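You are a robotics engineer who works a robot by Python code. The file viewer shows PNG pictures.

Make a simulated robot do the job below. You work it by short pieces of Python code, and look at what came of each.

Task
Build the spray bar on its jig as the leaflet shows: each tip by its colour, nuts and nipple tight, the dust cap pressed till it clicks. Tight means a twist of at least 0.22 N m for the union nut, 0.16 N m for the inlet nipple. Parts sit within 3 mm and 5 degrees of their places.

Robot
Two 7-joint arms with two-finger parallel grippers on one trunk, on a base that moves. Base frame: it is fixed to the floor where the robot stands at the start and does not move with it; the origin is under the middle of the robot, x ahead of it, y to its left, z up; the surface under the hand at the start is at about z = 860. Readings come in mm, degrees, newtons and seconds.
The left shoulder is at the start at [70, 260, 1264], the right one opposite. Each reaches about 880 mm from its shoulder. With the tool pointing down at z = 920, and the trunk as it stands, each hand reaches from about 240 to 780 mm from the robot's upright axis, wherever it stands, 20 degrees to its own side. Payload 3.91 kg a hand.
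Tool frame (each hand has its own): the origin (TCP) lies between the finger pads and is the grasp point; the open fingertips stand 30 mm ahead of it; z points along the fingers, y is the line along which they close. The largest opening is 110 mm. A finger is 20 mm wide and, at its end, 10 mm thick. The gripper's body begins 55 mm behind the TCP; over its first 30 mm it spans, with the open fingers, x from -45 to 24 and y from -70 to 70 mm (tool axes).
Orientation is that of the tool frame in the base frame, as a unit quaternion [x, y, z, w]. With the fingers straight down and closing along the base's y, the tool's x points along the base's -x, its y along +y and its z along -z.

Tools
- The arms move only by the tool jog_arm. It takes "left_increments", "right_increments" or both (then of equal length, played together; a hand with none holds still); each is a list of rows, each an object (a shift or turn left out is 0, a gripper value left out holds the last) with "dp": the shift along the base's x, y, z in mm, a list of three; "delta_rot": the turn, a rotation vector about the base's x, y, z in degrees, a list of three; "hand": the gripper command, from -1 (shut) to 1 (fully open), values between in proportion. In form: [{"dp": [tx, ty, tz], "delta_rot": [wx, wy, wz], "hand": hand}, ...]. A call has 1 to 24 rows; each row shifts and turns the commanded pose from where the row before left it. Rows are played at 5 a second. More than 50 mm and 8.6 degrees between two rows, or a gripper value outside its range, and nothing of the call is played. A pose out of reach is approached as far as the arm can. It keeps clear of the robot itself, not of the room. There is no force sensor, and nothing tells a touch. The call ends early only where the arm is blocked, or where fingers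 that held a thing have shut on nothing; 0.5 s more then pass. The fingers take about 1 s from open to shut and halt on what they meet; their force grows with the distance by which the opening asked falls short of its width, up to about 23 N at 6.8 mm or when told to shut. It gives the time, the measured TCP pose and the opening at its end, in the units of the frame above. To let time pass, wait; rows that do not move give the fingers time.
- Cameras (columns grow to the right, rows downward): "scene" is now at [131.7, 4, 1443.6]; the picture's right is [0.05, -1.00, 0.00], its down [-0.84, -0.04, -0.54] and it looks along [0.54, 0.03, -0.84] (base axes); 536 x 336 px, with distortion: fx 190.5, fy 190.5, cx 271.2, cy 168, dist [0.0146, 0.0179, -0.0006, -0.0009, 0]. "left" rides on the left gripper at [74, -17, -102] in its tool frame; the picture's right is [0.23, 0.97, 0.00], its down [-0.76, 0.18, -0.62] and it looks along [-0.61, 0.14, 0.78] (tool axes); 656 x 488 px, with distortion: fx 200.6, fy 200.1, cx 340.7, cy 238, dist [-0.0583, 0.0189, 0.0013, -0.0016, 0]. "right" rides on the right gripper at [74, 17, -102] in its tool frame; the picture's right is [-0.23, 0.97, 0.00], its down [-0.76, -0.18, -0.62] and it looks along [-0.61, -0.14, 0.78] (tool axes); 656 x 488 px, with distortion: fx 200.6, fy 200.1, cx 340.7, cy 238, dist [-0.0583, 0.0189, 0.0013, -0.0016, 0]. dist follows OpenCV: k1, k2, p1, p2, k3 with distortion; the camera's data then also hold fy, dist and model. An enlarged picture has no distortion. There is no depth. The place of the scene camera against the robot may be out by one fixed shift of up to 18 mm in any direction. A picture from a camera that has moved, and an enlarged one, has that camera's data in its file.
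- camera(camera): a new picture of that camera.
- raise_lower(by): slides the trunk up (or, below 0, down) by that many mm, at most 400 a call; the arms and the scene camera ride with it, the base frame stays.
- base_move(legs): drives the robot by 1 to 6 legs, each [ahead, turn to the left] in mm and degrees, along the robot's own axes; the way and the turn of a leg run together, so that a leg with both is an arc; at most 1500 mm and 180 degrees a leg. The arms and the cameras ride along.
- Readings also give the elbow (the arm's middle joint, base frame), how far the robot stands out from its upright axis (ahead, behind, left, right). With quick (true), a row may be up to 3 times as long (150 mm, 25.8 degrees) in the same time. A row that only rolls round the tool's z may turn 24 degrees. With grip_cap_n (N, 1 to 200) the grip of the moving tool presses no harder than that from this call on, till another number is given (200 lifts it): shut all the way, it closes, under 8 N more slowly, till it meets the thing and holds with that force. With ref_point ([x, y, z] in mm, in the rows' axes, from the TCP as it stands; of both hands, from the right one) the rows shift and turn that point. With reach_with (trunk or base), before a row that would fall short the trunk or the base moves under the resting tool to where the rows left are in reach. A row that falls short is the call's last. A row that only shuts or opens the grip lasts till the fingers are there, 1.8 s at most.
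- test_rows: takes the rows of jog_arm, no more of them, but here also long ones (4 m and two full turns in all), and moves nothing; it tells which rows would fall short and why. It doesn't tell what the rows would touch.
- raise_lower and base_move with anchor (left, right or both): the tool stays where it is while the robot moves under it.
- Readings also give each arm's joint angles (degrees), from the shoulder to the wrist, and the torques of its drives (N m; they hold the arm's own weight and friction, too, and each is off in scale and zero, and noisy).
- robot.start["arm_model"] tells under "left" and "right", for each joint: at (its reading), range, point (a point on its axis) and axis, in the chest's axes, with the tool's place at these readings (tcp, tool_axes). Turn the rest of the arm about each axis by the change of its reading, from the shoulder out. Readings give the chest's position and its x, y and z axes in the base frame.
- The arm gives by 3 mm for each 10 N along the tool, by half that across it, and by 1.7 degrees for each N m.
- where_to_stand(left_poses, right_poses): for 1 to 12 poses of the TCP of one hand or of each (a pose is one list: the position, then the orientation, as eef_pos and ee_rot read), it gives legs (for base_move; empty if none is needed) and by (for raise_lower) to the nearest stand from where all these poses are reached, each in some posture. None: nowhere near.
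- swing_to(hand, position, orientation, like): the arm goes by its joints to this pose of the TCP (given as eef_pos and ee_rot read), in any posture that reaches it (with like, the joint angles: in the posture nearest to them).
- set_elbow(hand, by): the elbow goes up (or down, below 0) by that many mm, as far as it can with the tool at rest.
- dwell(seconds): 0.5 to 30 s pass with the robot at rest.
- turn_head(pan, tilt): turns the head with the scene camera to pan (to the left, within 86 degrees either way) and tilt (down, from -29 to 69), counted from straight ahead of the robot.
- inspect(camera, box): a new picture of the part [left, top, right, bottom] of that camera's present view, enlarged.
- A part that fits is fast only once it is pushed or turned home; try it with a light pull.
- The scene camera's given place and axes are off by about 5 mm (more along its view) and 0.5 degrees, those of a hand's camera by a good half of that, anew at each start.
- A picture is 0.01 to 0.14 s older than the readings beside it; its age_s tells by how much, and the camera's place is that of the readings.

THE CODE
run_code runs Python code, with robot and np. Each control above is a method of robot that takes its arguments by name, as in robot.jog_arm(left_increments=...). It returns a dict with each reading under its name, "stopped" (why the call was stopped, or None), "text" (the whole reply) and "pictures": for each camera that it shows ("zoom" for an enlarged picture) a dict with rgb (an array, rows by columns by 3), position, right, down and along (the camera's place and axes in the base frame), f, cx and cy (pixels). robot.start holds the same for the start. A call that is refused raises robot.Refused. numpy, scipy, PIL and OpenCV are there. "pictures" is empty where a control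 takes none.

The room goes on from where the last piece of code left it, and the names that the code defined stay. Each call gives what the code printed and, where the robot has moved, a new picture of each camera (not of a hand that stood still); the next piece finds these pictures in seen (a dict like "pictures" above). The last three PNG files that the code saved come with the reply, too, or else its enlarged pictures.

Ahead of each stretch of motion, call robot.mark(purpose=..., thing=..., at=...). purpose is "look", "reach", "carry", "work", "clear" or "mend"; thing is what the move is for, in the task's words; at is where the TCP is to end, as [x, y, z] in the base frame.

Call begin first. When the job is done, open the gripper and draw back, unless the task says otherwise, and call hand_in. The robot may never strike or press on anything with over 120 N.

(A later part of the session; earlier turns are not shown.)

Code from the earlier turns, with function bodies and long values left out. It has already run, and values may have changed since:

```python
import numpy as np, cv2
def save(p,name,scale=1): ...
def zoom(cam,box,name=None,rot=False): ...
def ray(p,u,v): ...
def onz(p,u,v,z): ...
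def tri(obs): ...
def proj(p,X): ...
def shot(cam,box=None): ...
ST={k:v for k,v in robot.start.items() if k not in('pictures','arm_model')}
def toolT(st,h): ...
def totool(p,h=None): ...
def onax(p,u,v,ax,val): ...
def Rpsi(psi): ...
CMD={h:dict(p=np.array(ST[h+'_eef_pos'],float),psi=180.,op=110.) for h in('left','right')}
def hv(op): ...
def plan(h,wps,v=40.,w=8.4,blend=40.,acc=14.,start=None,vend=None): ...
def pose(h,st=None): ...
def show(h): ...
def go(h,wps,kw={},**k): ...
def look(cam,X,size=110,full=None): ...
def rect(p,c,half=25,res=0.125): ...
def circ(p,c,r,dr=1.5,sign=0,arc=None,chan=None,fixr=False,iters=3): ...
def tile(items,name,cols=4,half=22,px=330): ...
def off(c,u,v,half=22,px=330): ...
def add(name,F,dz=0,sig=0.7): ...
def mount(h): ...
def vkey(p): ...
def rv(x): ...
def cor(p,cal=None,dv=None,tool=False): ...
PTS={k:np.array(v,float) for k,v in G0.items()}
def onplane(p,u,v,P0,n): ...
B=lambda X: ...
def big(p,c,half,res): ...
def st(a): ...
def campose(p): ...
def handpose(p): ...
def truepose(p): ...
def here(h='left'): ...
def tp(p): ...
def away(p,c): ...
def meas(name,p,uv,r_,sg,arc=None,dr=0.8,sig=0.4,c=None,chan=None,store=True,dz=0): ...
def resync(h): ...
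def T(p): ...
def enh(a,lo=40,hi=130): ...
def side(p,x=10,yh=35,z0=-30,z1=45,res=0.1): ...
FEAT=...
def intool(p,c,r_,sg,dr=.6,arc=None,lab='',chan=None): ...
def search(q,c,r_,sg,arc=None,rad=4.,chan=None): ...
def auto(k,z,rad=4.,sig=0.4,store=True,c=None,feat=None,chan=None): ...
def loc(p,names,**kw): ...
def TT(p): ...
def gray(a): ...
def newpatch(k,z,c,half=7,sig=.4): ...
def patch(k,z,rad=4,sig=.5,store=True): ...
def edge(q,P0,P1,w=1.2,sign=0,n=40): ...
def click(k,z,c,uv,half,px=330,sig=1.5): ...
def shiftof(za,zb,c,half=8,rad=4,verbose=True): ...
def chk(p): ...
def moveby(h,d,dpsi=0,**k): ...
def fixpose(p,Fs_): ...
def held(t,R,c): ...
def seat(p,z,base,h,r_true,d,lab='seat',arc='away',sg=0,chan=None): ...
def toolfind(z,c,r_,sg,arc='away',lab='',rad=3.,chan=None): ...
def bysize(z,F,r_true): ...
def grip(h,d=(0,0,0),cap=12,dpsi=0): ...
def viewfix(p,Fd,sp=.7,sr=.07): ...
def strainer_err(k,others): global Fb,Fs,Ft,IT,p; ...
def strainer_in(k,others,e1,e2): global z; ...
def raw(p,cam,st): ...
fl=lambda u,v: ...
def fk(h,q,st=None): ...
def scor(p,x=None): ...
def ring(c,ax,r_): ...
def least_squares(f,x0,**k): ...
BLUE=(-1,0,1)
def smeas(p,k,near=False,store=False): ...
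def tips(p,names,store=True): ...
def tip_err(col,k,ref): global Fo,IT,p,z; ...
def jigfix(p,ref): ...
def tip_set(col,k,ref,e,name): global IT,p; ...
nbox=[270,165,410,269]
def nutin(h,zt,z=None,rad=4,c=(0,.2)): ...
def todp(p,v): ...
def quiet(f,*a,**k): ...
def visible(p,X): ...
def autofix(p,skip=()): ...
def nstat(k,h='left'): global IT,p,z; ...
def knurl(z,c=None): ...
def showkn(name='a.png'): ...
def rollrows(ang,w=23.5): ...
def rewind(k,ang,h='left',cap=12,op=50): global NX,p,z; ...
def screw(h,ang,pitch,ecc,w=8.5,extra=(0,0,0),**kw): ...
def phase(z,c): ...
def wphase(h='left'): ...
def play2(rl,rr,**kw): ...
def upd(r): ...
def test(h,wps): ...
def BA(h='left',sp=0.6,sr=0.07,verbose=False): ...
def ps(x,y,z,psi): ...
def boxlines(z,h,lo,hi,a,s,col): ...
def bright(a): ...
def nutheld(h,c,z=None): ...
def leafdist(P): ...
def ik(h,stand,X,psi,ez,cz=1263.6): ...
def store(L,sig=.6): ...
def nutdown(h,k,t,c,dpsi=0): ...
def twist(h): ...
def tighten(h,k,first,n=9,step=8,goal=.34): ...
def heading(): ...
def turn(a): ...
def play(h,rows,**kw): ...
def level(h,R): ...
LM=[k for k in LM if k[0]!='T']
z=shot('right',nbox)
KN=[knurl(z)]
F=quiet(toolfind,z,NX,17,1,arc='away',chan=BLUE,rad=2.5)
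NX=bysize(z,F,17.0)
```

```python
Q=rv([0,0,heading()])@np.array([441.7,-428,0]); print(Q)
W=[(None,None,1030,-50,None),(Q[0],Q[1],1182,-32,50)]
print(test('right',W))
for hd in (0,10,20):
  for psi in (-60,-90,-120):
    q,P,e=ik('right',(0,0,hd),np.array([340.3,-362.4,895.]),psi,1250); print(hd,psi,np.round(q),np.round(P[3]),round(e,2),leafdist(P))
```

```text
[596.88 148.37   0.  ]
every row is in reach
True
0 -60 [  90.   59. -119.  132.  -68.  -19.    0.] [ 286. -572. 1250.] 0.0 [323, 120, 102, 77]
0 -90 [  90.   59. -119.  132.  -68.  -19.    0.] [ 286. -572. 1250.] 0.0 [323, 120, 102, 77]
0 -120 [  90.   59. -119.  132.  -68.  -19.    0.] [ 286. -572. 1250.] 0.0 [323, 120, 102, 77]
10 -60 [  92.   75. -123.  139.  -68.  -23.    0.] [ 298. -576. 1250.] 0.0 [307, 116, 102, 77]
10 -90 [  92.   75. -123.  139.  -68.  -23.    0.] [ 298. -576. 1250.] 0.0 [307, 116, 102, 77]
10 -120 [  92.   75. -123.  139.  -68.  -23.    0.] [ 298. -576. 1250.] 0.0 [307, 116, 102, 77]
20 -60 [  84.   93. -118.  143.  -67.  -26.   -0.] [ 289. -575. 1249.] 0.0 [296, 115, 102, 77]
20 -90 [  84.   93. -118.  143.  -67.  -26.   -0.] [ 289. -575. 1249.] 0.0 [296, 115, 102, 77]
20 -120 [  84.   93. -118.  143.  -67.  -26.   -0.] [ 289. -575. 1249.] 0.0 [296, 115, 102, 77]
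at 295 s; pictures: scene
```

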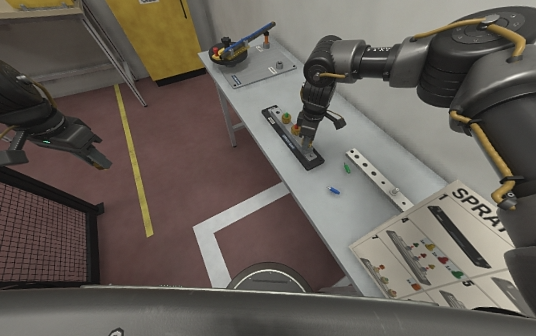

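```python
robot.mark(purpose='clear',thing='union nut on the yellow tip',at=[float(Q[0]),float(Q[1]),1182.0])
play('right',[{'hand':hv(50)}])
go('right',W)
print(ST['right_elbow'],ST['stands out'])
robot.mark(purpose='carry',thing='inlet nipple',at=[400.0,450.0,1050.0])
turn(-(heading()+1))
```

```text
right t=298.8 pos [ 598.4  146.6 1179.1] psi -31.80 tilt [-0.08  0.14] open 50.3 | cmd [ 596.88  148.37 1182.  ] -32.00 
   q [145.7, 52.7, -136.2, 112.4, -80.3, 28.8, 48.8] tq [14.36, -10.47, 5.63, -3.66, 0.18, 0.06, -0.09] elbow [582.8, -97.0, 1454.6] chest [-0.4, 0.1, 1264.8]
[582.8, -97.0, 1454.6] [497.0, 284.0, 679.0, 631.0]
base [0.1, -3.2, -0.1] turned -58.17
left t=302.2 pos [ 401.2  448.9 1049.8] psi 169.79 tilt [ 0.22 -0.13] open 26.1 | cmd [ 400.09  449.76 1050.8 ] 170.08 
   q [124.7, 67.5, -125.1, 122.2, -80.9, 9.3, 131.4] tq [12.93, -6.14, 7.13, -2.88, 0.04, -0.17, -0.13] elbow [218.1, 599.7, 1347.8] chest [-0.0, -0.4, 1264.8]
right t=302.2 pos [ 439.5 -430.5 1178.3] psi -89.84 tilt [-0.    0.32] open 50.3 | cmd [ 440.2  -428.28 1181.2 ] -90.17 
   q [145.6, 52.7, -135.9, 112.4, -80.4, 28.8, 48.8] tq [14.67, -11.09, 5.57, -3.43, 0.12, 0.08, -0.09] elbow [221.9, -546.7, 1454.7] chest [-0.0, -0.4, 1264.8]
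at 302 s; pictures: scene, right, left
```

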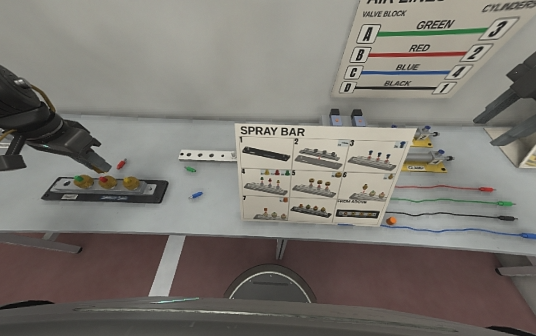

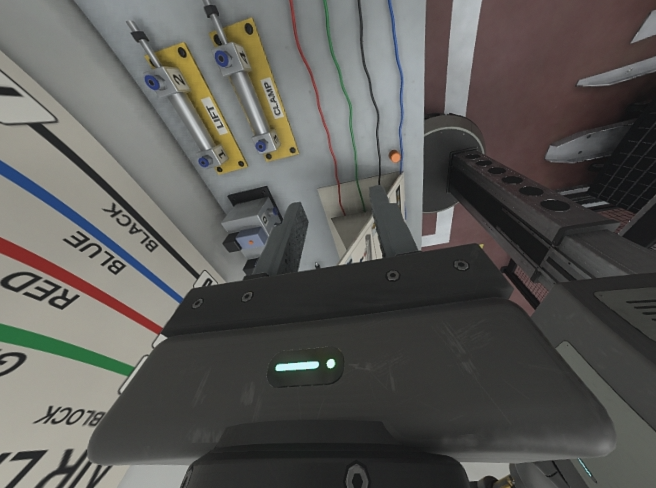

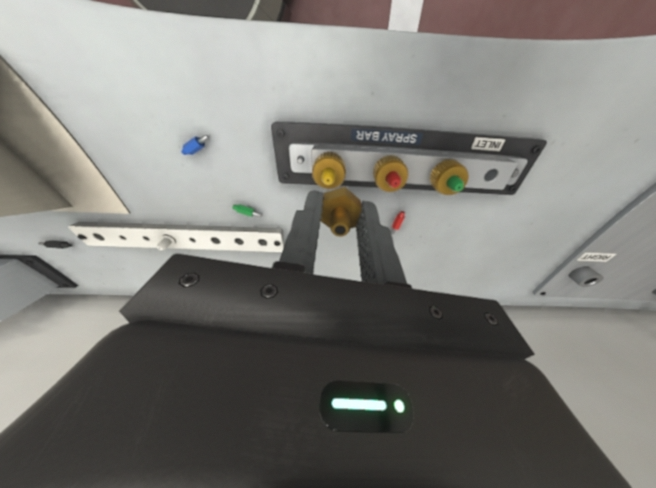

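```python
IT=[]
p=quiet(here,'left'); t,R,L=autofix(p); print(t,np.degrees(R[:2,2]),list(L),'true-cmd',t-CMD['left']['p'])
z=shot('left',nbox); F=toolfind(z,(0,0,-2),3.62,1,arc=None); save(z,'a.png',1.5)
zs=look('scene',t+[0,0,-25],size=45); save(zs,'b.png',1.8)
zp=look('left',PTS['JP'],full=p); save(zp,'c.png',1.5)
print(PTS['JP'],FEAT.get('JP'),LM,{k:PTS[k] for k in LM})
```

```text
[ 401.84  449.38 1049.26] [ 0.2  -0.17] ['labR2', 'labB', 'labR', 'inl', 'jsc1', 'jsc2', 'jsc3', 'jsc4', 'pinS'] true-cmd [ 1.74 -0.38 -1.54]
 [ 0.13  0.15 -2.  ] r 3.61 inl 1.00
[409.44 641.47 905.59] (9.25, 0, None) ['labR2', 'labB', 'labR', 'inl', 'jsc1', 'jsc2', 'jsc3', 'jsc4', 'pinS', 'pinB', 'tsc'] {'labR2': array([378.78, 518.4 , 873.66]), 'labB': array([379.65, 492.35, 873.68]), 'labR': array([379.59, 474.36, 873.69]), 'inl': array([379.64, 632.3 , 873.81]), 'jsc1': array([437.38, 373.64, 877.41]), 'jsc2': array([381.35, 373.71, 877.42]), 'jsc3': array([437.85, 709.58, 877.41]), 'jsc4': array([381.79, 709.68, 877.42]), 'pinS': array([409.5 , 398.61, 893.56]), 'pinB': array([409.75, 684.69, 893.41]), 'tsc': array([559.41, 344.55, 881.55])}
at 302 s; pictures: a.png, b.png, c.png
```

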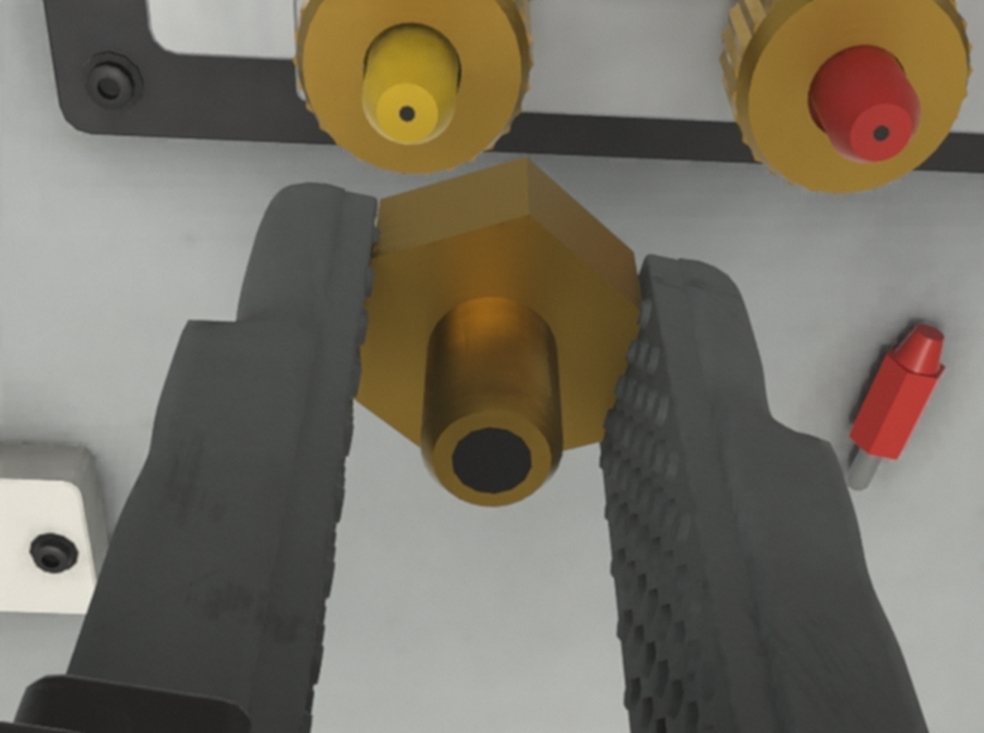

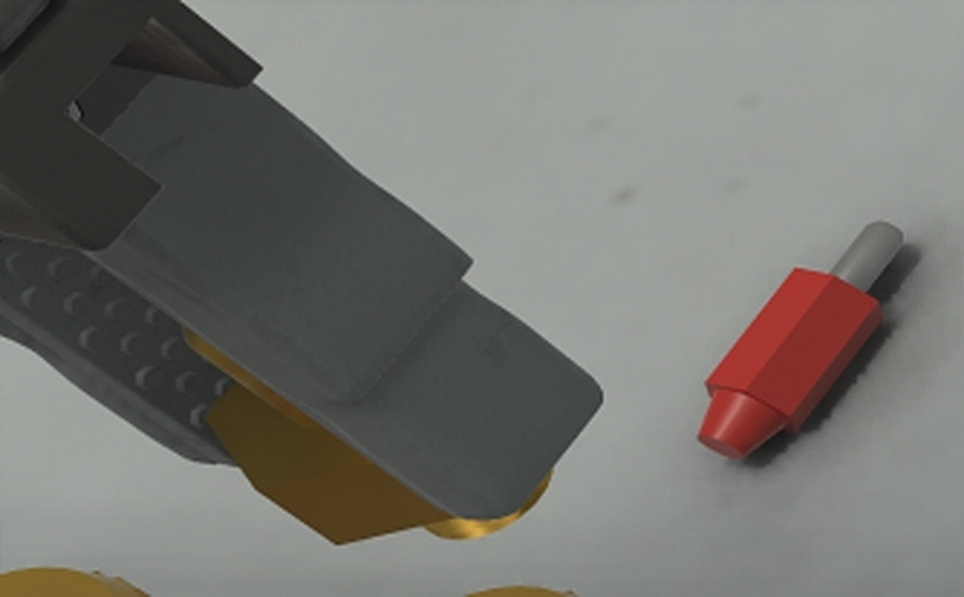

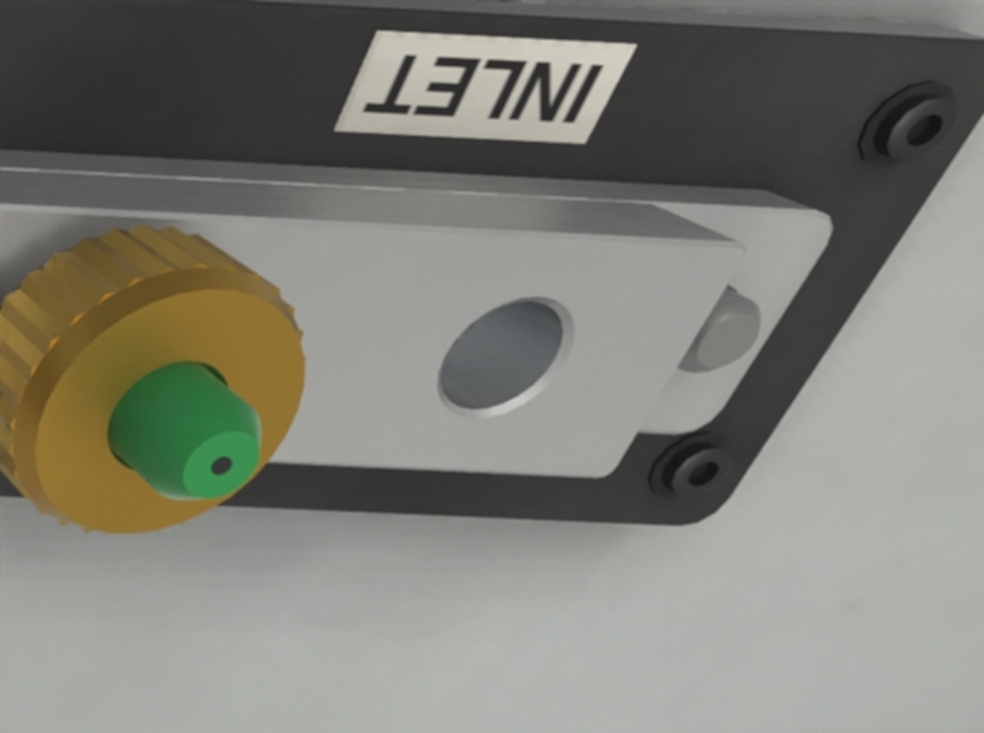

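```python
W=[(408.4,642.0,1030,228,None),(408.4,642.0,1008,236,None)]
assert test('left',W+[(408.4,642.0,945,236,None),(408.4,642.0,940,-85,None)])
robot.mark(purpose='carry',thing='inlet nipple',at=[409.5,642.0,947.0])
go('left',W)
IT=[]
p=quiet(here,'left'); t,R,L=autofix(p); print(t,np.degrees(R[:2,2]),list(L),'true-cmd',t-CMD['left']['p'])
IT=[]
zp=look('left',PTS['JP'],full=p); save(zp,'c.png',1.5)
F=auto('JP',zp,store=False); F2=auto('JP',zp,store=False,feat=(8.4,1,None)); tile(IT,'a.png',2)
```

```text
every row is in reach
left t=304.8 pos [ 408.8  643.3 1004.7] psi -124.31 tilt [0.1  0.05] open 26.1 | cmd [ 408.4  642.  1008. ] 236.00 
   q [123.7, 76.3, -134.2, 85.2, -79.3, 8.4, 152.6] tq [11.87, -9.21, 7.44, -2.41, 0.02, -0.24, -0.14] elbow [174.2, 621.7, 1309.6] chest [0.9, -0.4, 1265.4]
[ 409.17  643.63 1004.81] [0.14 0.07] ['inl'] true-cmd [ 0.77  1.63 -3.19]
JP [409.87 641.67 905.59] d [0.43 0.2 ] r 9.19 inl 0.93
JP [409.58 640.93 905.59] d [ 0.14 -0.54] r 8.50 inl 0.59
at 305 s; pictures: scene, left, c.png, a.png
```

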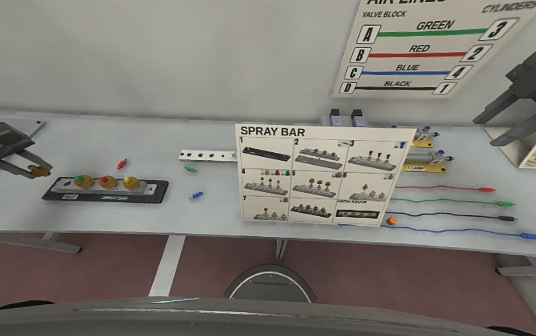

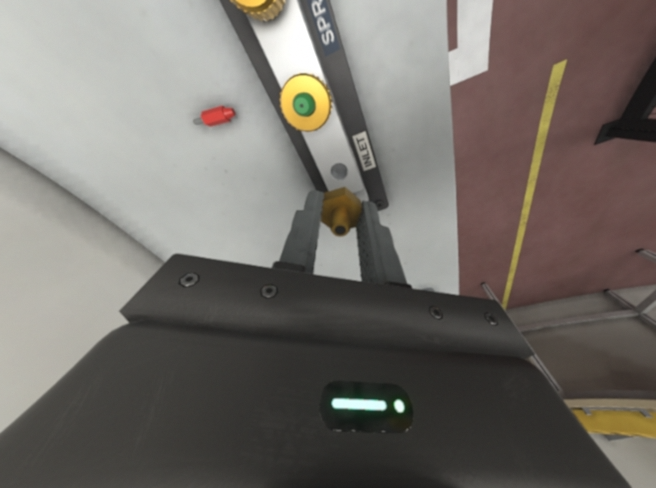

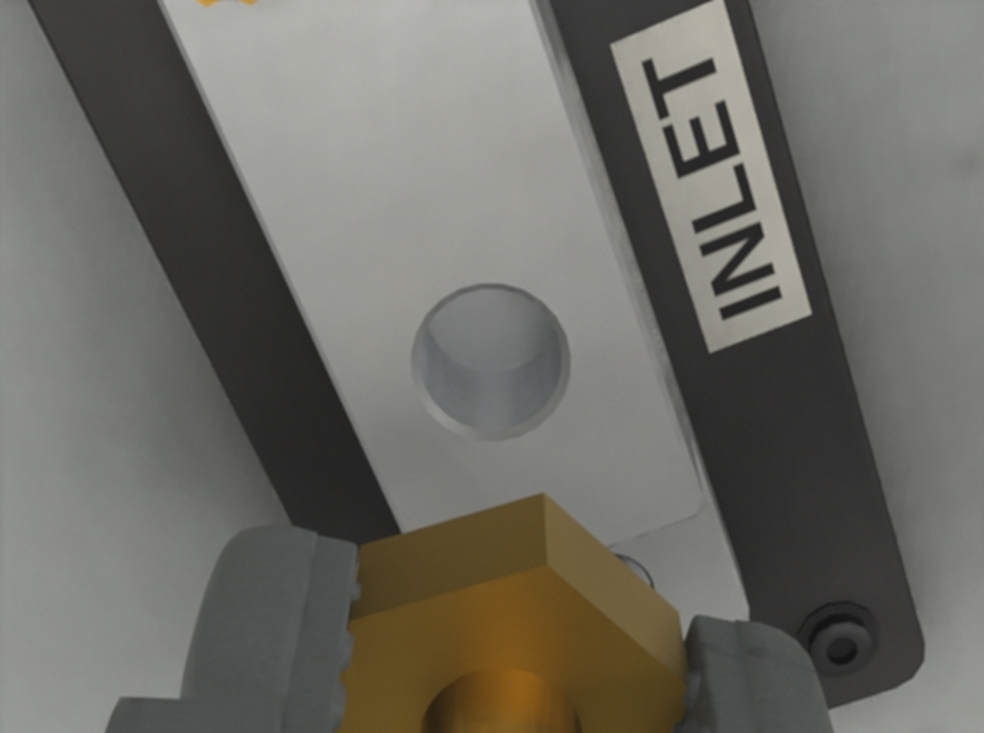

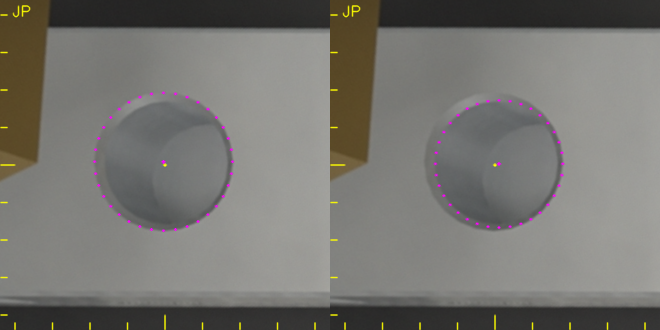

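```python
IT=[]
print(PTS['TG'],FEAT['TG'])
zg=look('left',PTS['TG'],full=p); Fg=auto('TG',zg,store=False,chan=(0,1,0)); Fn=auto('nutG',zg,store=False,c=(409.6,577,935),feat=(17,0,None),chan=(1,1,0))
tile(IT,'a.png',2)
zs=look('scene',t+[0,0,-25],size=40); save(zs,'b.png',1.8)
z=shot('left',nbox); F=toolfind(z,(0,0,-2),3.62,1,arc=None); save(z,'c.png',1.5)
```

```text
[409.36 576.27 951.5 ] (1.22, 1, None)
TG [409.34 576.24 951.5 ] d [-0.02 -0.02] r 1.20 inl 1.00
nutG [409.68 576.9  935.  ] d [ 0.08 -0.1 ] r 16.97 inl 0.98
 [ 0.14  0.15 -2.  ] r 3.61 inl 1.00
at 305 s; pictures: a.png, b.png, c.png
```

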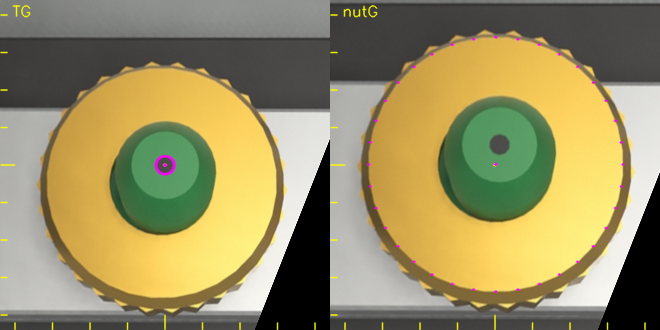

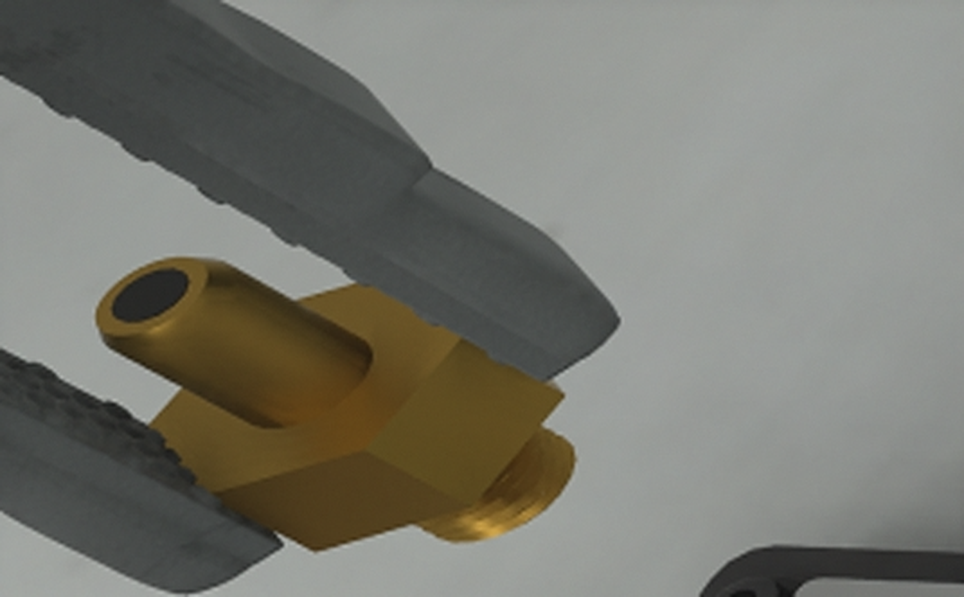

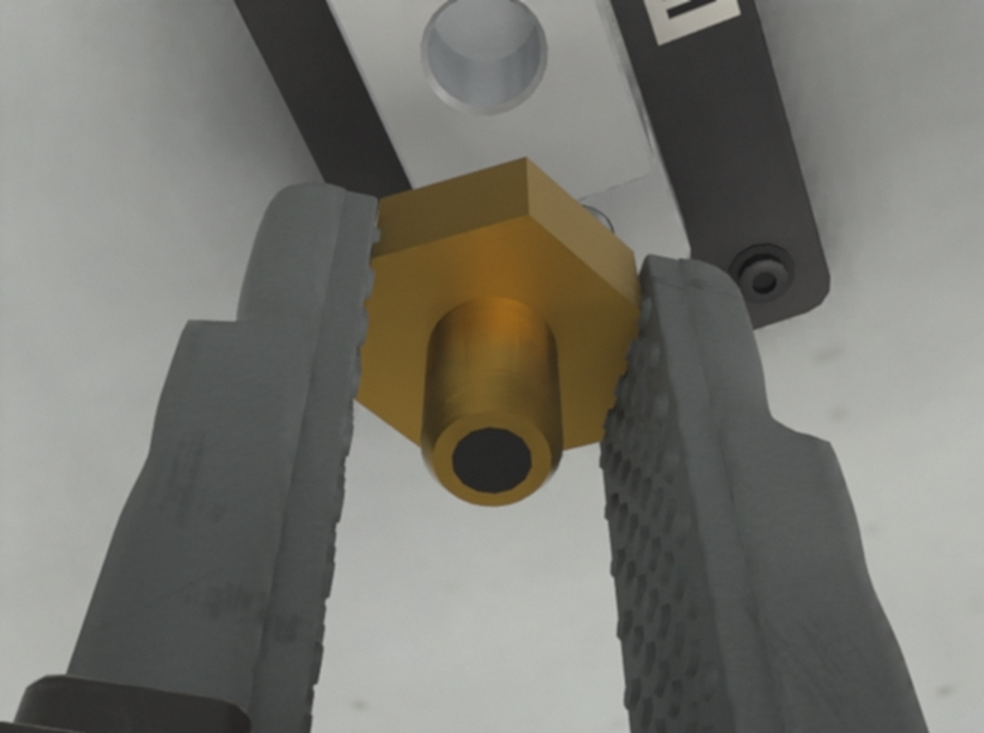

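```python
qh=TT(z); qs=scor(zs); Rc=27/2/np.cos(np.radians(30))
def hexp(a,zz): return np.array([Rc*np.cos(np.radians(a)),Rc*np.sin(np.radians(a)),zz])
print([ (a,np.round(proj(qh,hexp(a,-33))[0]*1.5),np.round(proj(qs,held(t,R,hexp(a,-33)))[0]*1.8)) for a in (0,60,-60,120,-120)])
def model(x):
    c=x[:3];Rn=rv(x[3:6]);H,B=x[6:8]
    return lambda v:c+Rn@np.array(v),H,B
def res(x):
    M,H,B=model(x); r=[]
    for v,uv in [(hexp(0,0),(528,215)),(hexp(0,-H),(527,157.5)),(hexp(60,-H),(380,199)),(hexp(-60,-H),(635,253)),((0,0,B),(492,460))]:
        r+=list((proj(qh,M(v))[0]+.5)*1.5-.5-uv)
    for v,uv in [(hexp(0,0),(366,451)),(hexp(0,-H),(470,504)),(hexp(60,0),(461,340)),(hexp(60,-H),(565,395)),(hexp(-60,0),(213,495)),(hexp(-60,-H),(317,551)),((0,0,B),(150,296))]:
        r+=list((proj(qs,held(t,R,M(v)))[0]+.5)*1.8-.5+x[8:10]-uv)
    return np.array(r)
s=least_squares(res,[0,0,-21,0,0,0,12,19,0,0]); print(s.x,np.round(s.fun,1))
M,H,B=model(s.x); NS=s.x
th=np.radians(np.arange(0,360,2))
def res2(y):
    C=np.array([(proj(qs,held(t,R,M((y[0]*np.cos(a),y[0]*np.sin(a),-H-y[1]))))[0]+.5)*1.8-.5+NS[8:10] for a in th])
    return [np.linalg.norm(C-uv,axis=1).min() for uv in [(575,460),(560,495),(520,527),(465,542)]]
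s2=least_squares(res2,[8,10],diff_step=.01); print(s2.x,s2.fun)
print('thread end in tool',M((0,0,-H-s2.x[1])))
```

```text
[(0, array([526., 158.]), array([475., 519.])), (60, array([381., 201.]), array([569., 407.])), (-60, array([633., 253.]), array([320., 565.])), (120, array([356., 329.]), array([511., 341.])), (-120, array([594., 375.]), array([263., 497.]))]
[ -0.35  -0.02 -21.45   0.43  -0.81  -0.45  12.41  18.37  -9.94 -16.31] [ 1.4 -0.3 -0.7  0.2  1.   0.1 -3.  -1.2  0.8  1.   0.2 -0.4 -0.4  1.5  3.6 -2.6 -0.4 -1.4 -3.2  2.1 -0.3  0.5  0.6  0.2]
[ 7.91 10.86] [2.3  1.52 2.1  0.16]
thread end in tool [ -0.03   0.16 -44.72]
at 305 s; pictures: none, as the robot has not moved
```

```python
PTS['JP']=np.array([409.75,641.8,905.6]); NP=np.array([0.05,0.14,-2.0])
def pstat():
    global p,z,IT,R
    IT=[]; p=quiet(here,'left'); LM.append('TG')
    try: t,R,L=autofix(p)
    finally: LM.remove('TG')
    z=shot('left',nbox); F=quiet(toolfind,z,NP,3.62,1,arc=None,rad=3.5); X=bysize(z,F,3.613)
    e=held(t,R,(NP[0],NP[1],NP[2]-42.5))
    print('psi %.1f'%CMD['left']['psi'],'tcp',t,'thread end',e-PTS['JP'],'true-cmd',t-CMD['left']['p'],'tilt',np.degrees(R[:2,2]),'bore in tool',F['c'],'r %.3f'%F['r'],list(L),'\n   tq',ST['left_joint torques'],'op',ST['left_opening'],'q7',ST['left_joint angles'][6],'psi err %.2f'%((pose('left')[1]-CMD['left']['psi']+180)%360-180),'twist %.2f'%twist('left'))
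    return t,e
c0=CMD['left']['p']
go('left',[(c0[0]+.4,c0[1]-1.5,990,None,None),(None,None,956.0,None,None)],v=20,acc=7,blend=8)
t,e=pstat(); save(z,'a.png',1.5); save(look('scene',PTS['JP']+[0,0,10],size=40),'b.png',1.8)
```

```text
left t=306.2 pos [409.5 640.8 953.4] psi -124.46 tilt [0.2  0.11] open 26.1 | cmd [408.8 640.5 956. ] 236.00 
   q [111.4, 76.3, -129.3, 84.2, -71.9, 6.7, 153.0] tq [11.97, -5.37, 6.87, -2.41, 0.21, -0.36, -0.1] elbow [183.9, 622.9, 1290.2] chest [0.8, -0.5, 1265.0]
psi 236.0 tcp [409.72 642.04 953.74] thread end [0.22 0.15 3.64] true-cmd [ 0.92  1.54 -2.26] tilt [0.2  0.04] bore in tool [ 0.14  0.15 -2.  ] r 3.611 ['inl', 'jsc3', 'TG'] 
   tq [11.97, -5.37, 6.87, -2.41, 0.21, -0.36, -0.1] op 26.1 q7 153.0 psi err -0.46 twist 0.01
at 306 s; pictures: scene, left, a.png, b.png
```

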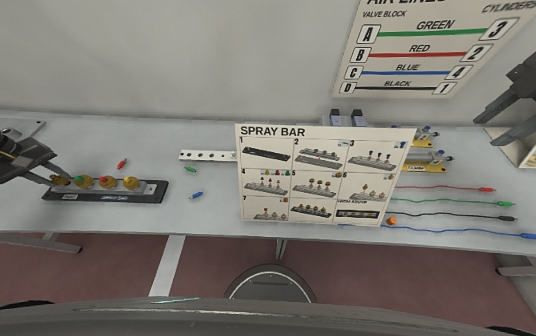

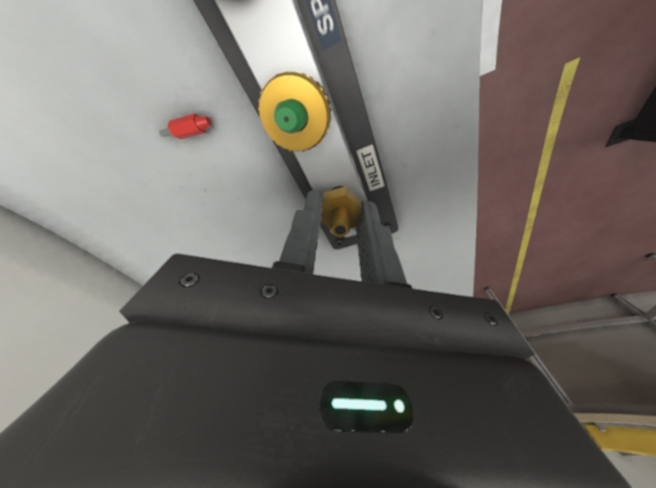

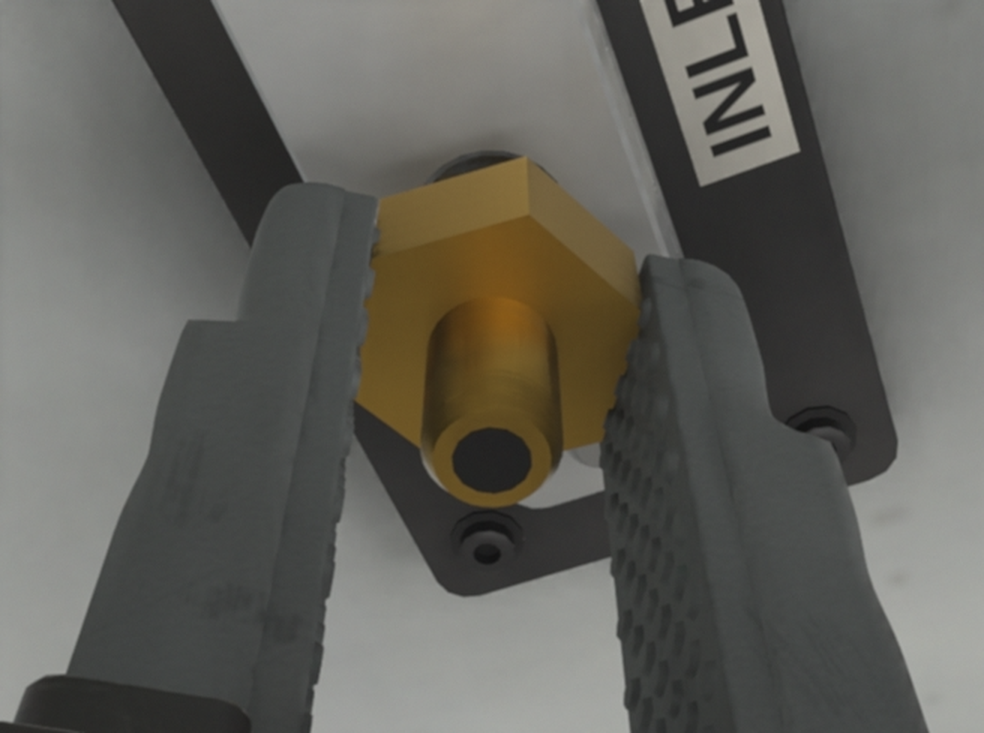

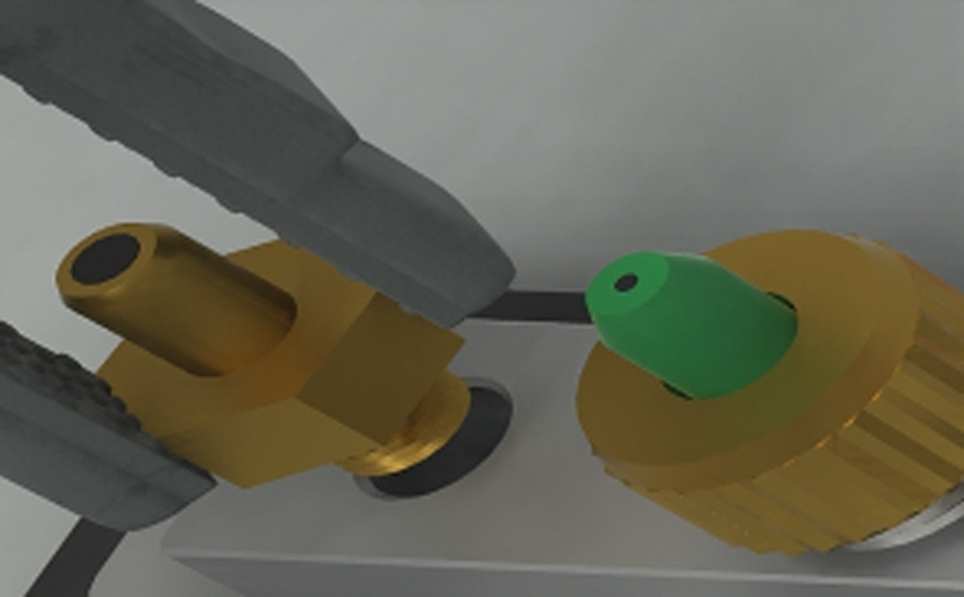

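```python
play('left',[{'dp':[-.1,-.1,-2]},{'dp':[0,0,-2.5]},{'dp':[0,0,-1.7]},{'dp':[0,0,-1]}])
t,e=pstat(); save(z,'a.png',1.5); save(look('scene',PTS['JP']+[0,0,10],size=40),'b.png',1.8)
```

```text
psi 236.0 tcp [410.65 641.83 946.35] thread end [ 1.11 -0.06 -3.75] true-cmd [ 1.95  1.43 -2.45] tilt [0.16 0.04] bore in tool [ 0.15  0.15 -2.  ] r 3.611 ['inl', 'jsc3', 'TG'] 
   tq [11.95, -5.83, 6.94, -2.91, 0.25, -0.22, -0.12] op 26.1 q7 153.2 psi err -0.46 twist 0.03
at 307 s; pictures: scene, left, a.png, b.png
```

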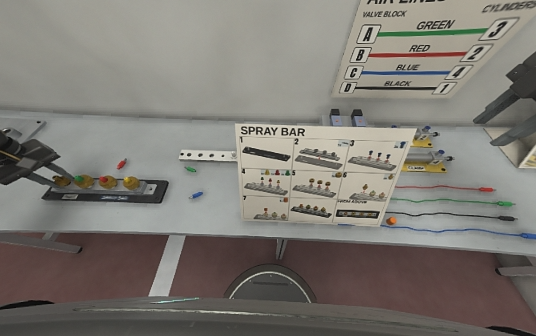

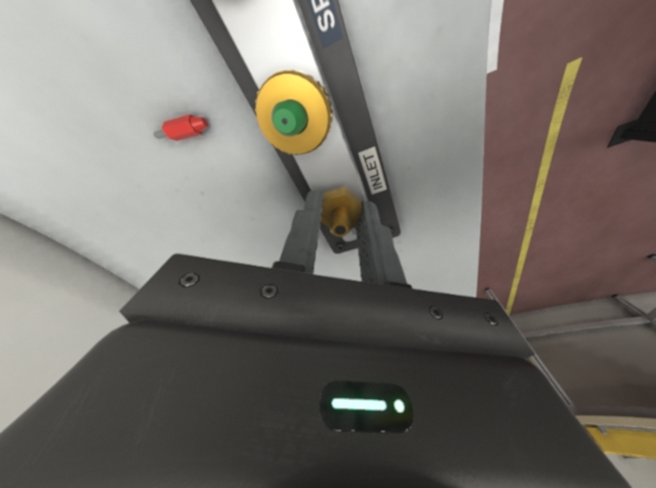

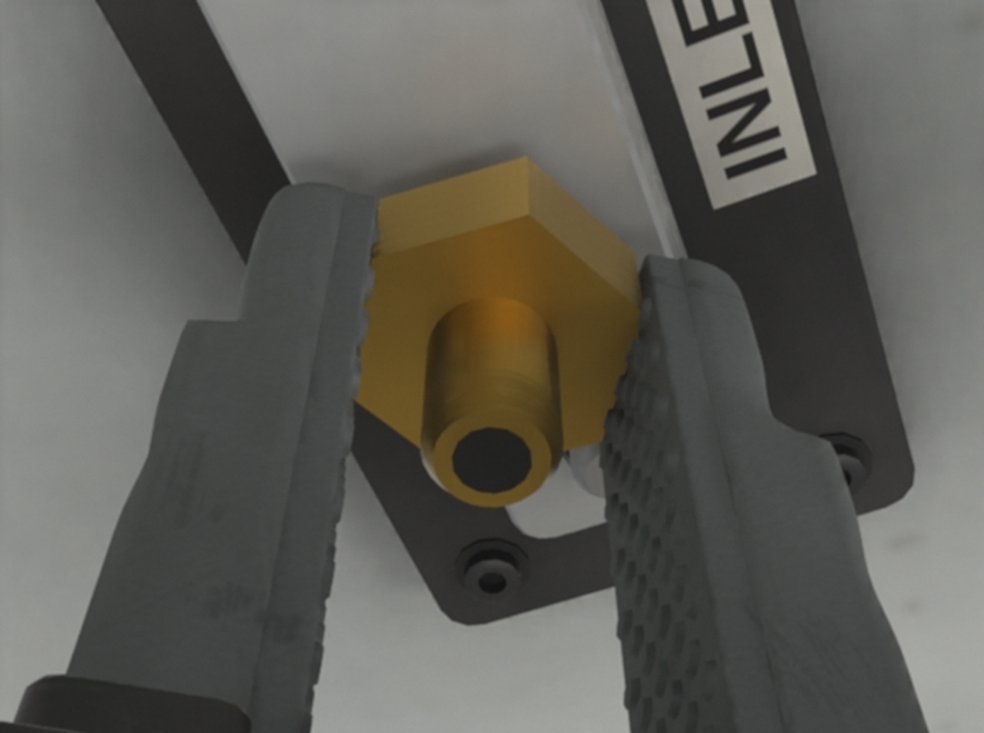

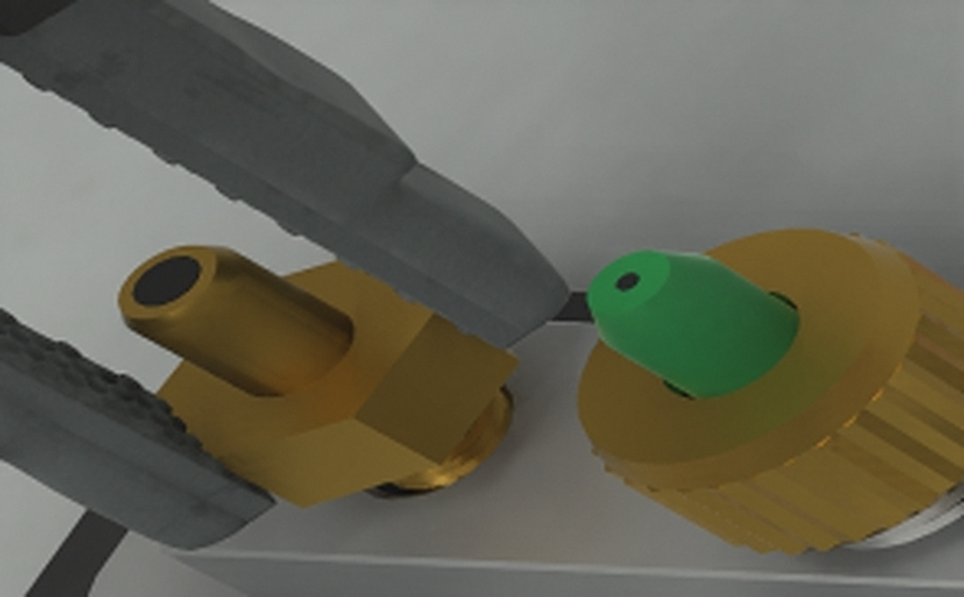

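```python
play('left',[{'dp':[-.6,0,-1.2]},{'dp':[-.3,0,-1.2]},{'dp':[0,0,-.8]}])
t,e=pstat(); save(z,'a.png',1.5); save(look('scene',PTS['JP']+[0,0,10],size=40),'b.png',1.8)
```

```text
psi 236.0 tcp [409.43 642.03 943.25] thread end [-0.13 -0.05 -6.85] true-cmd [ 1.63  1.63 -2.35] tilt [ 0.14 -0.2 ] bore in tool [ 0.04  0.13 -2.  ] r 3.602 ['inl', 'jsc3', 'TG'] 
   tq [11.71, -4.62, 7.29, -1.84, 0.22, 0.25, -0.11] op 26.1 q7 152.4 psi err -0.46 twist 0.02
at 308 s; pictures: scene, left, a.png, b.png
```

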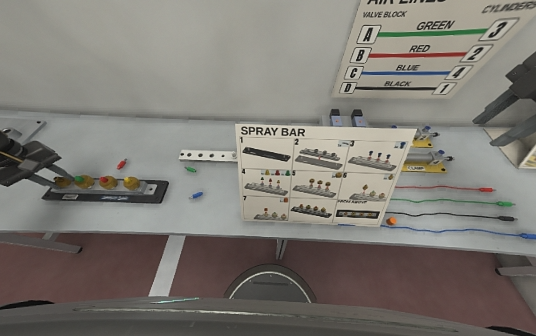

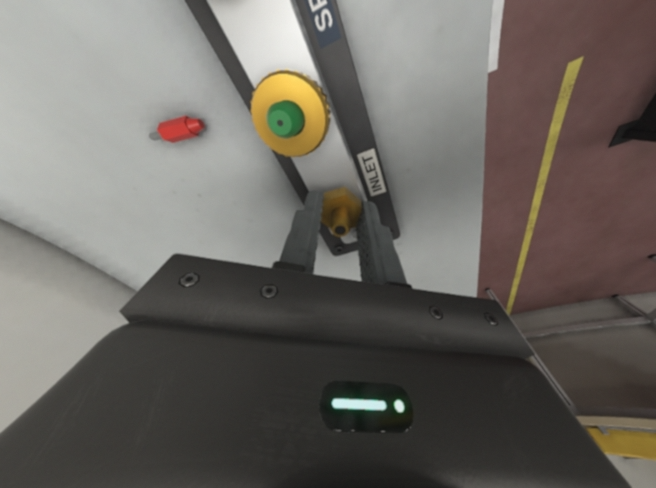

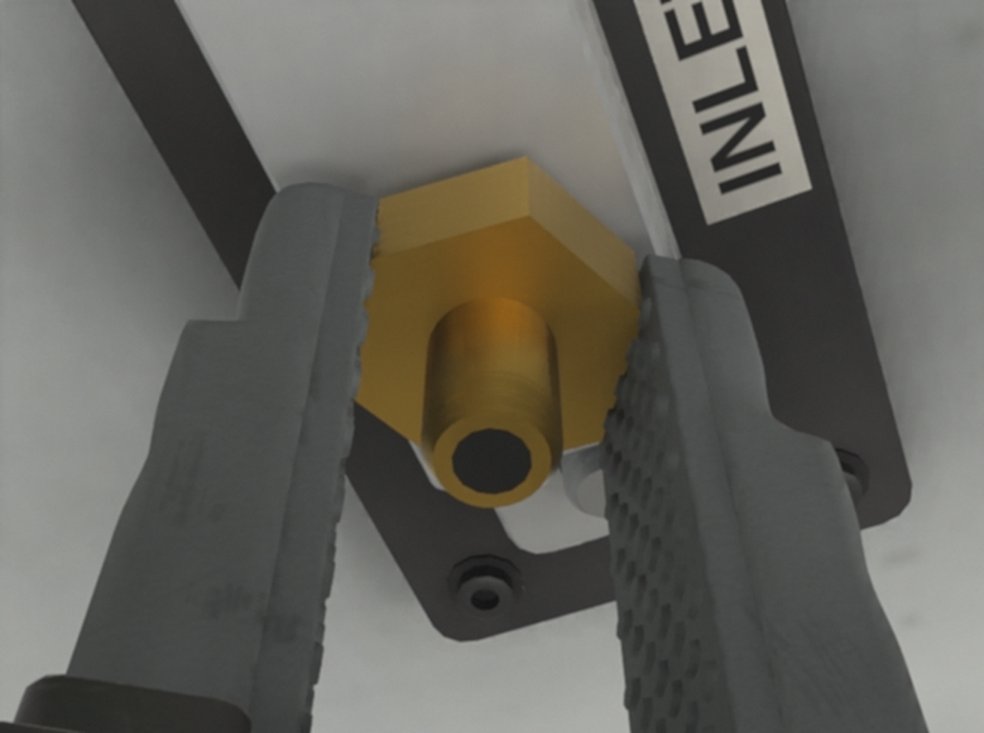

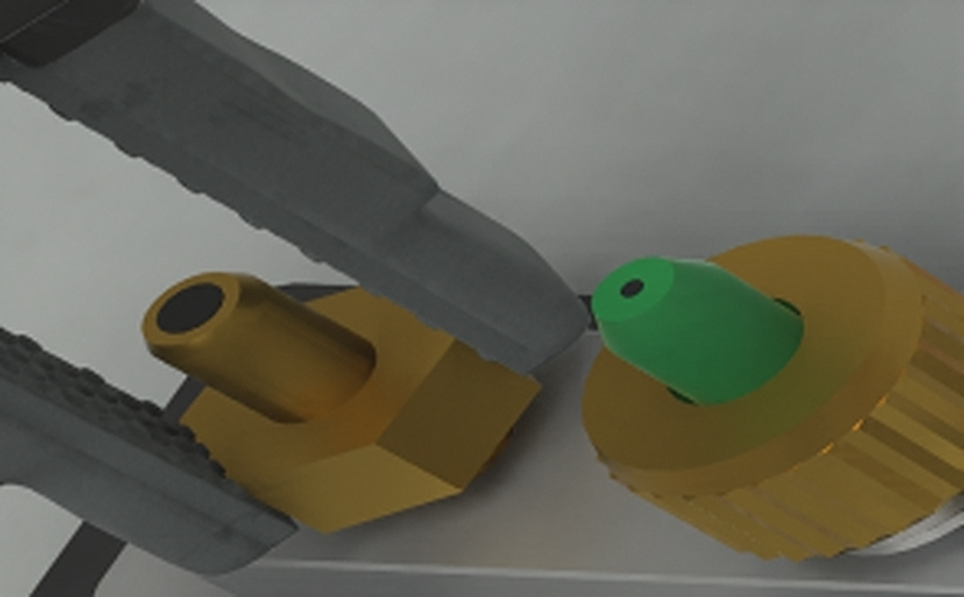

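```python
robot.mark(purpose='work',thing='inlet nipple',at=[409.7,641.8,939.0])
NP=np.array([0.05,0.14,-2.0])
st=[r['delta_rot'][2] for r in rollrows(318,15)]; psi=CMD['left']['psi']; rows=[]
E=lambda a:rv([0,0,a])@np.array([NP[0],NP[1],0])
for i,a in enumerate(st):
    d=E(psi)-E(psi-a)+[0,0,-1.5*a/360]+np.array([0,0,-[.7,.5][i] if i<2 else 0]); psi-=a
    rows.append({'dp':[float(x) for x in d],'delta_rot':[0,0,-a]})
print(len(rows)); play('left',rows)
t,e=pstat(); save(z,'a.png',1.5); save(look('scene',PTS['JP']+[0,0,10],size=40),'b.png',1.8)
```

```text
22
psi -82.0 tcp [409.14 642.11 940.89] thread end [-0.4   0.44 -9.21] true-cmd [ 1.39  1.8  -2.19] tilt [0.09 0.21] bore in tool [ 0.05  0.15 -2.  ] r 3.611 ['jsc4', 'TG'] 
   tq [10.3, -5.48, 6.28, -2.16, 0.38, 0.1, -0.13] op 26.1 q7 -164.7 psi err -0.46 twist 0.04
at 313 s; pictures: scene, left, a.png, b.png
```

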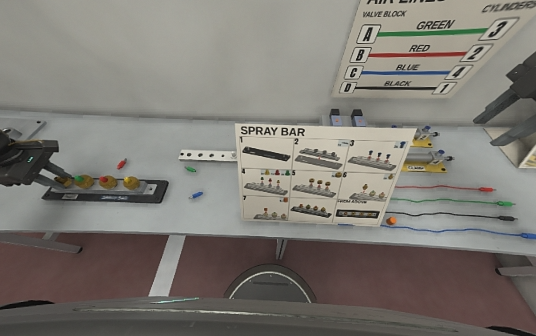

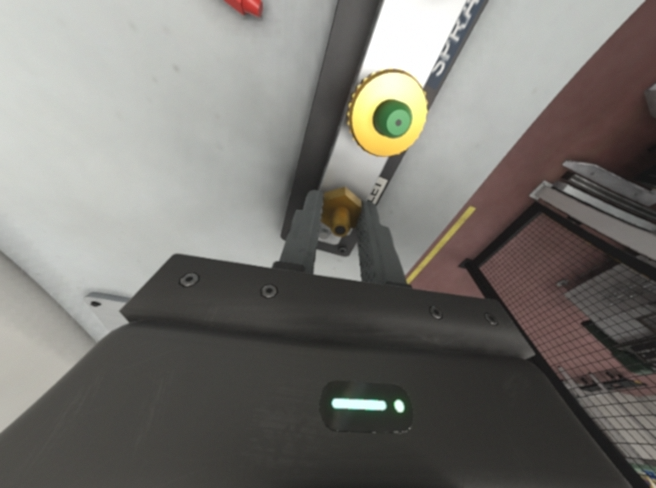

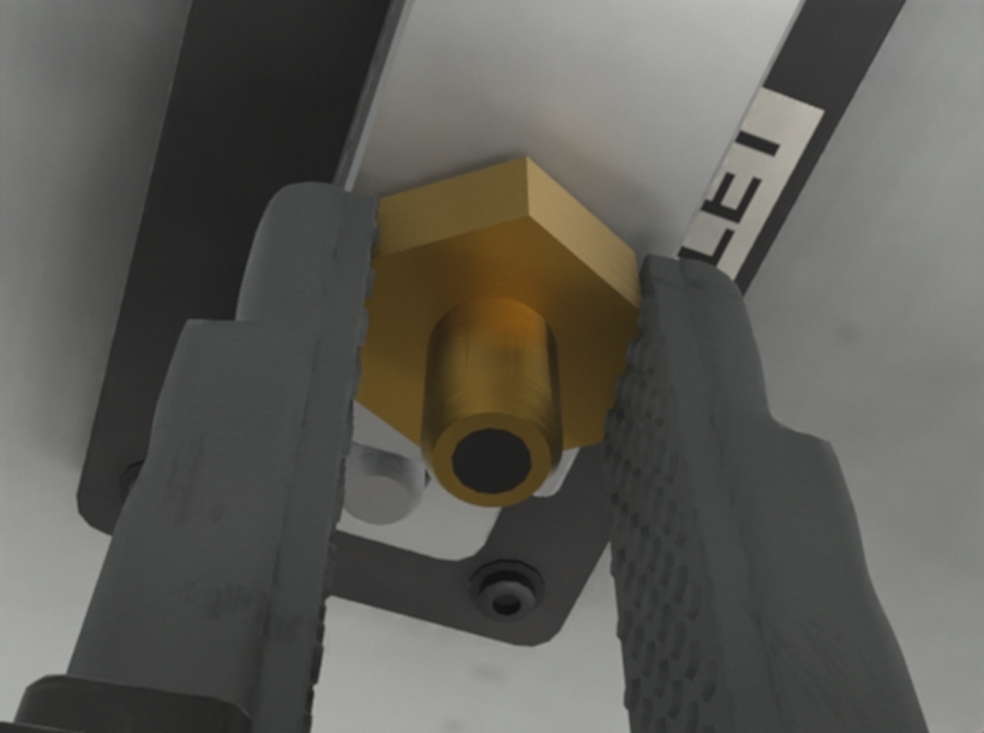

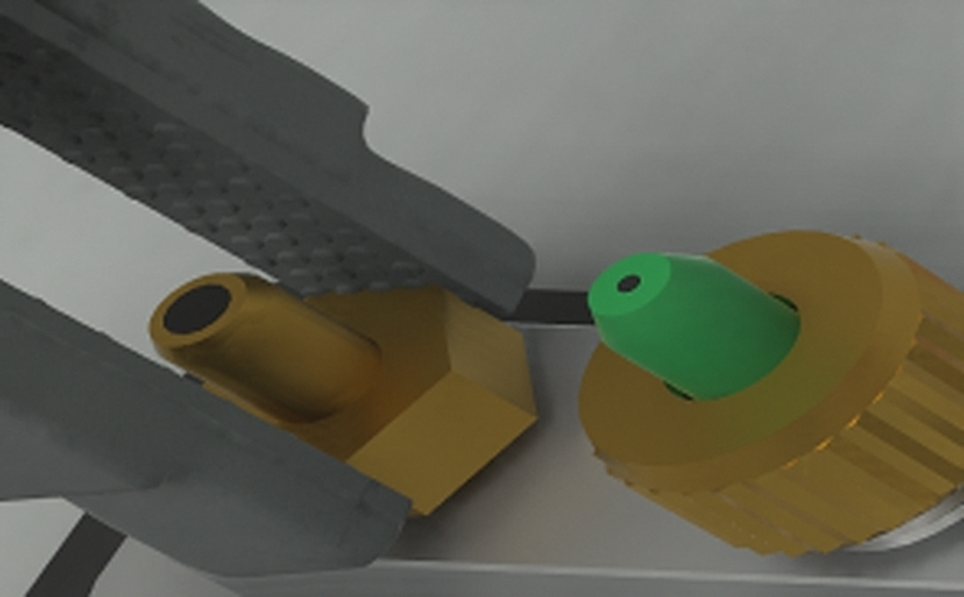

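```python
def nipscene():
    zs=look('scene',PTS['JP']+[0,0,10],size=40); q=scor(zs); im=gray(zs['rgb']); out=[]
    from scipy import ndimage as ni
    for X in (PTS['JP']*[1,1,0]+[0,0,938.],PTS['TG']):
        u,v=proj(q,X)[0]+[-5,-8]; rgb=zs['rgb'].astype(float); m=(rgb.max(2)-rgb.min(2)<22)&(rgb.max(2)<62)
        lab,n=ni.label(ni.binary_opening(m,iterations=2)); cs=np.array(ni.center_of_mass(m,lab,range(1,n+1)))[:,::-1]; out.append(cs[np.linalg.norm(cs-[u,v],axis=1).argmin()])
    print('   scene bore-tip',(out[0]-out[1])*1.8,np.array(out)*1.8); return zs
zs=nipscene()
play('left',[{'hand':hv(41)}]+rollrows(300))
t,e=pstat(); save(z,'a.png',1.5); save(nipscene(),'b.png',1.8)
F=quiet(toolfind,z,NP,3.62,1,arc=None,rad=3.5); X=bysize(z,F,3.611); print('nipple top in tool',X,held(t,R,X))
```

```text
scene bore-tip [-431.73   25.47] [[196.01 308.72]
 [627.74 283.25]]
psi 218.0 tcp [410.01 640.92 940.84] thread end [ 0.3  -1.03 -9.26] true-cmd [ 2.27  0.61 -2.24] tilt [-0.01 -0.02] bore in tool [-0.82 -1.15 -2.  ] r 3.626 ['inl', 'jsc3', 'jsc4', 'TG'] 
   tq [10.87, 1.45, 7.12, -2.22, 0.0, -0.25, -0.08] op 41.1 q7 132.3 psi err -0.19 twist -0.01
   scene bore-tip [-432.03   25.33] [[202.47 314.23]
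 [634.5  288.9 ]]
nipple top in tool [-0.51 -1.08 -1.58] [409.75 642.09 939.26]
at 317 s; pictures: scene, left, a.png, b.png
```

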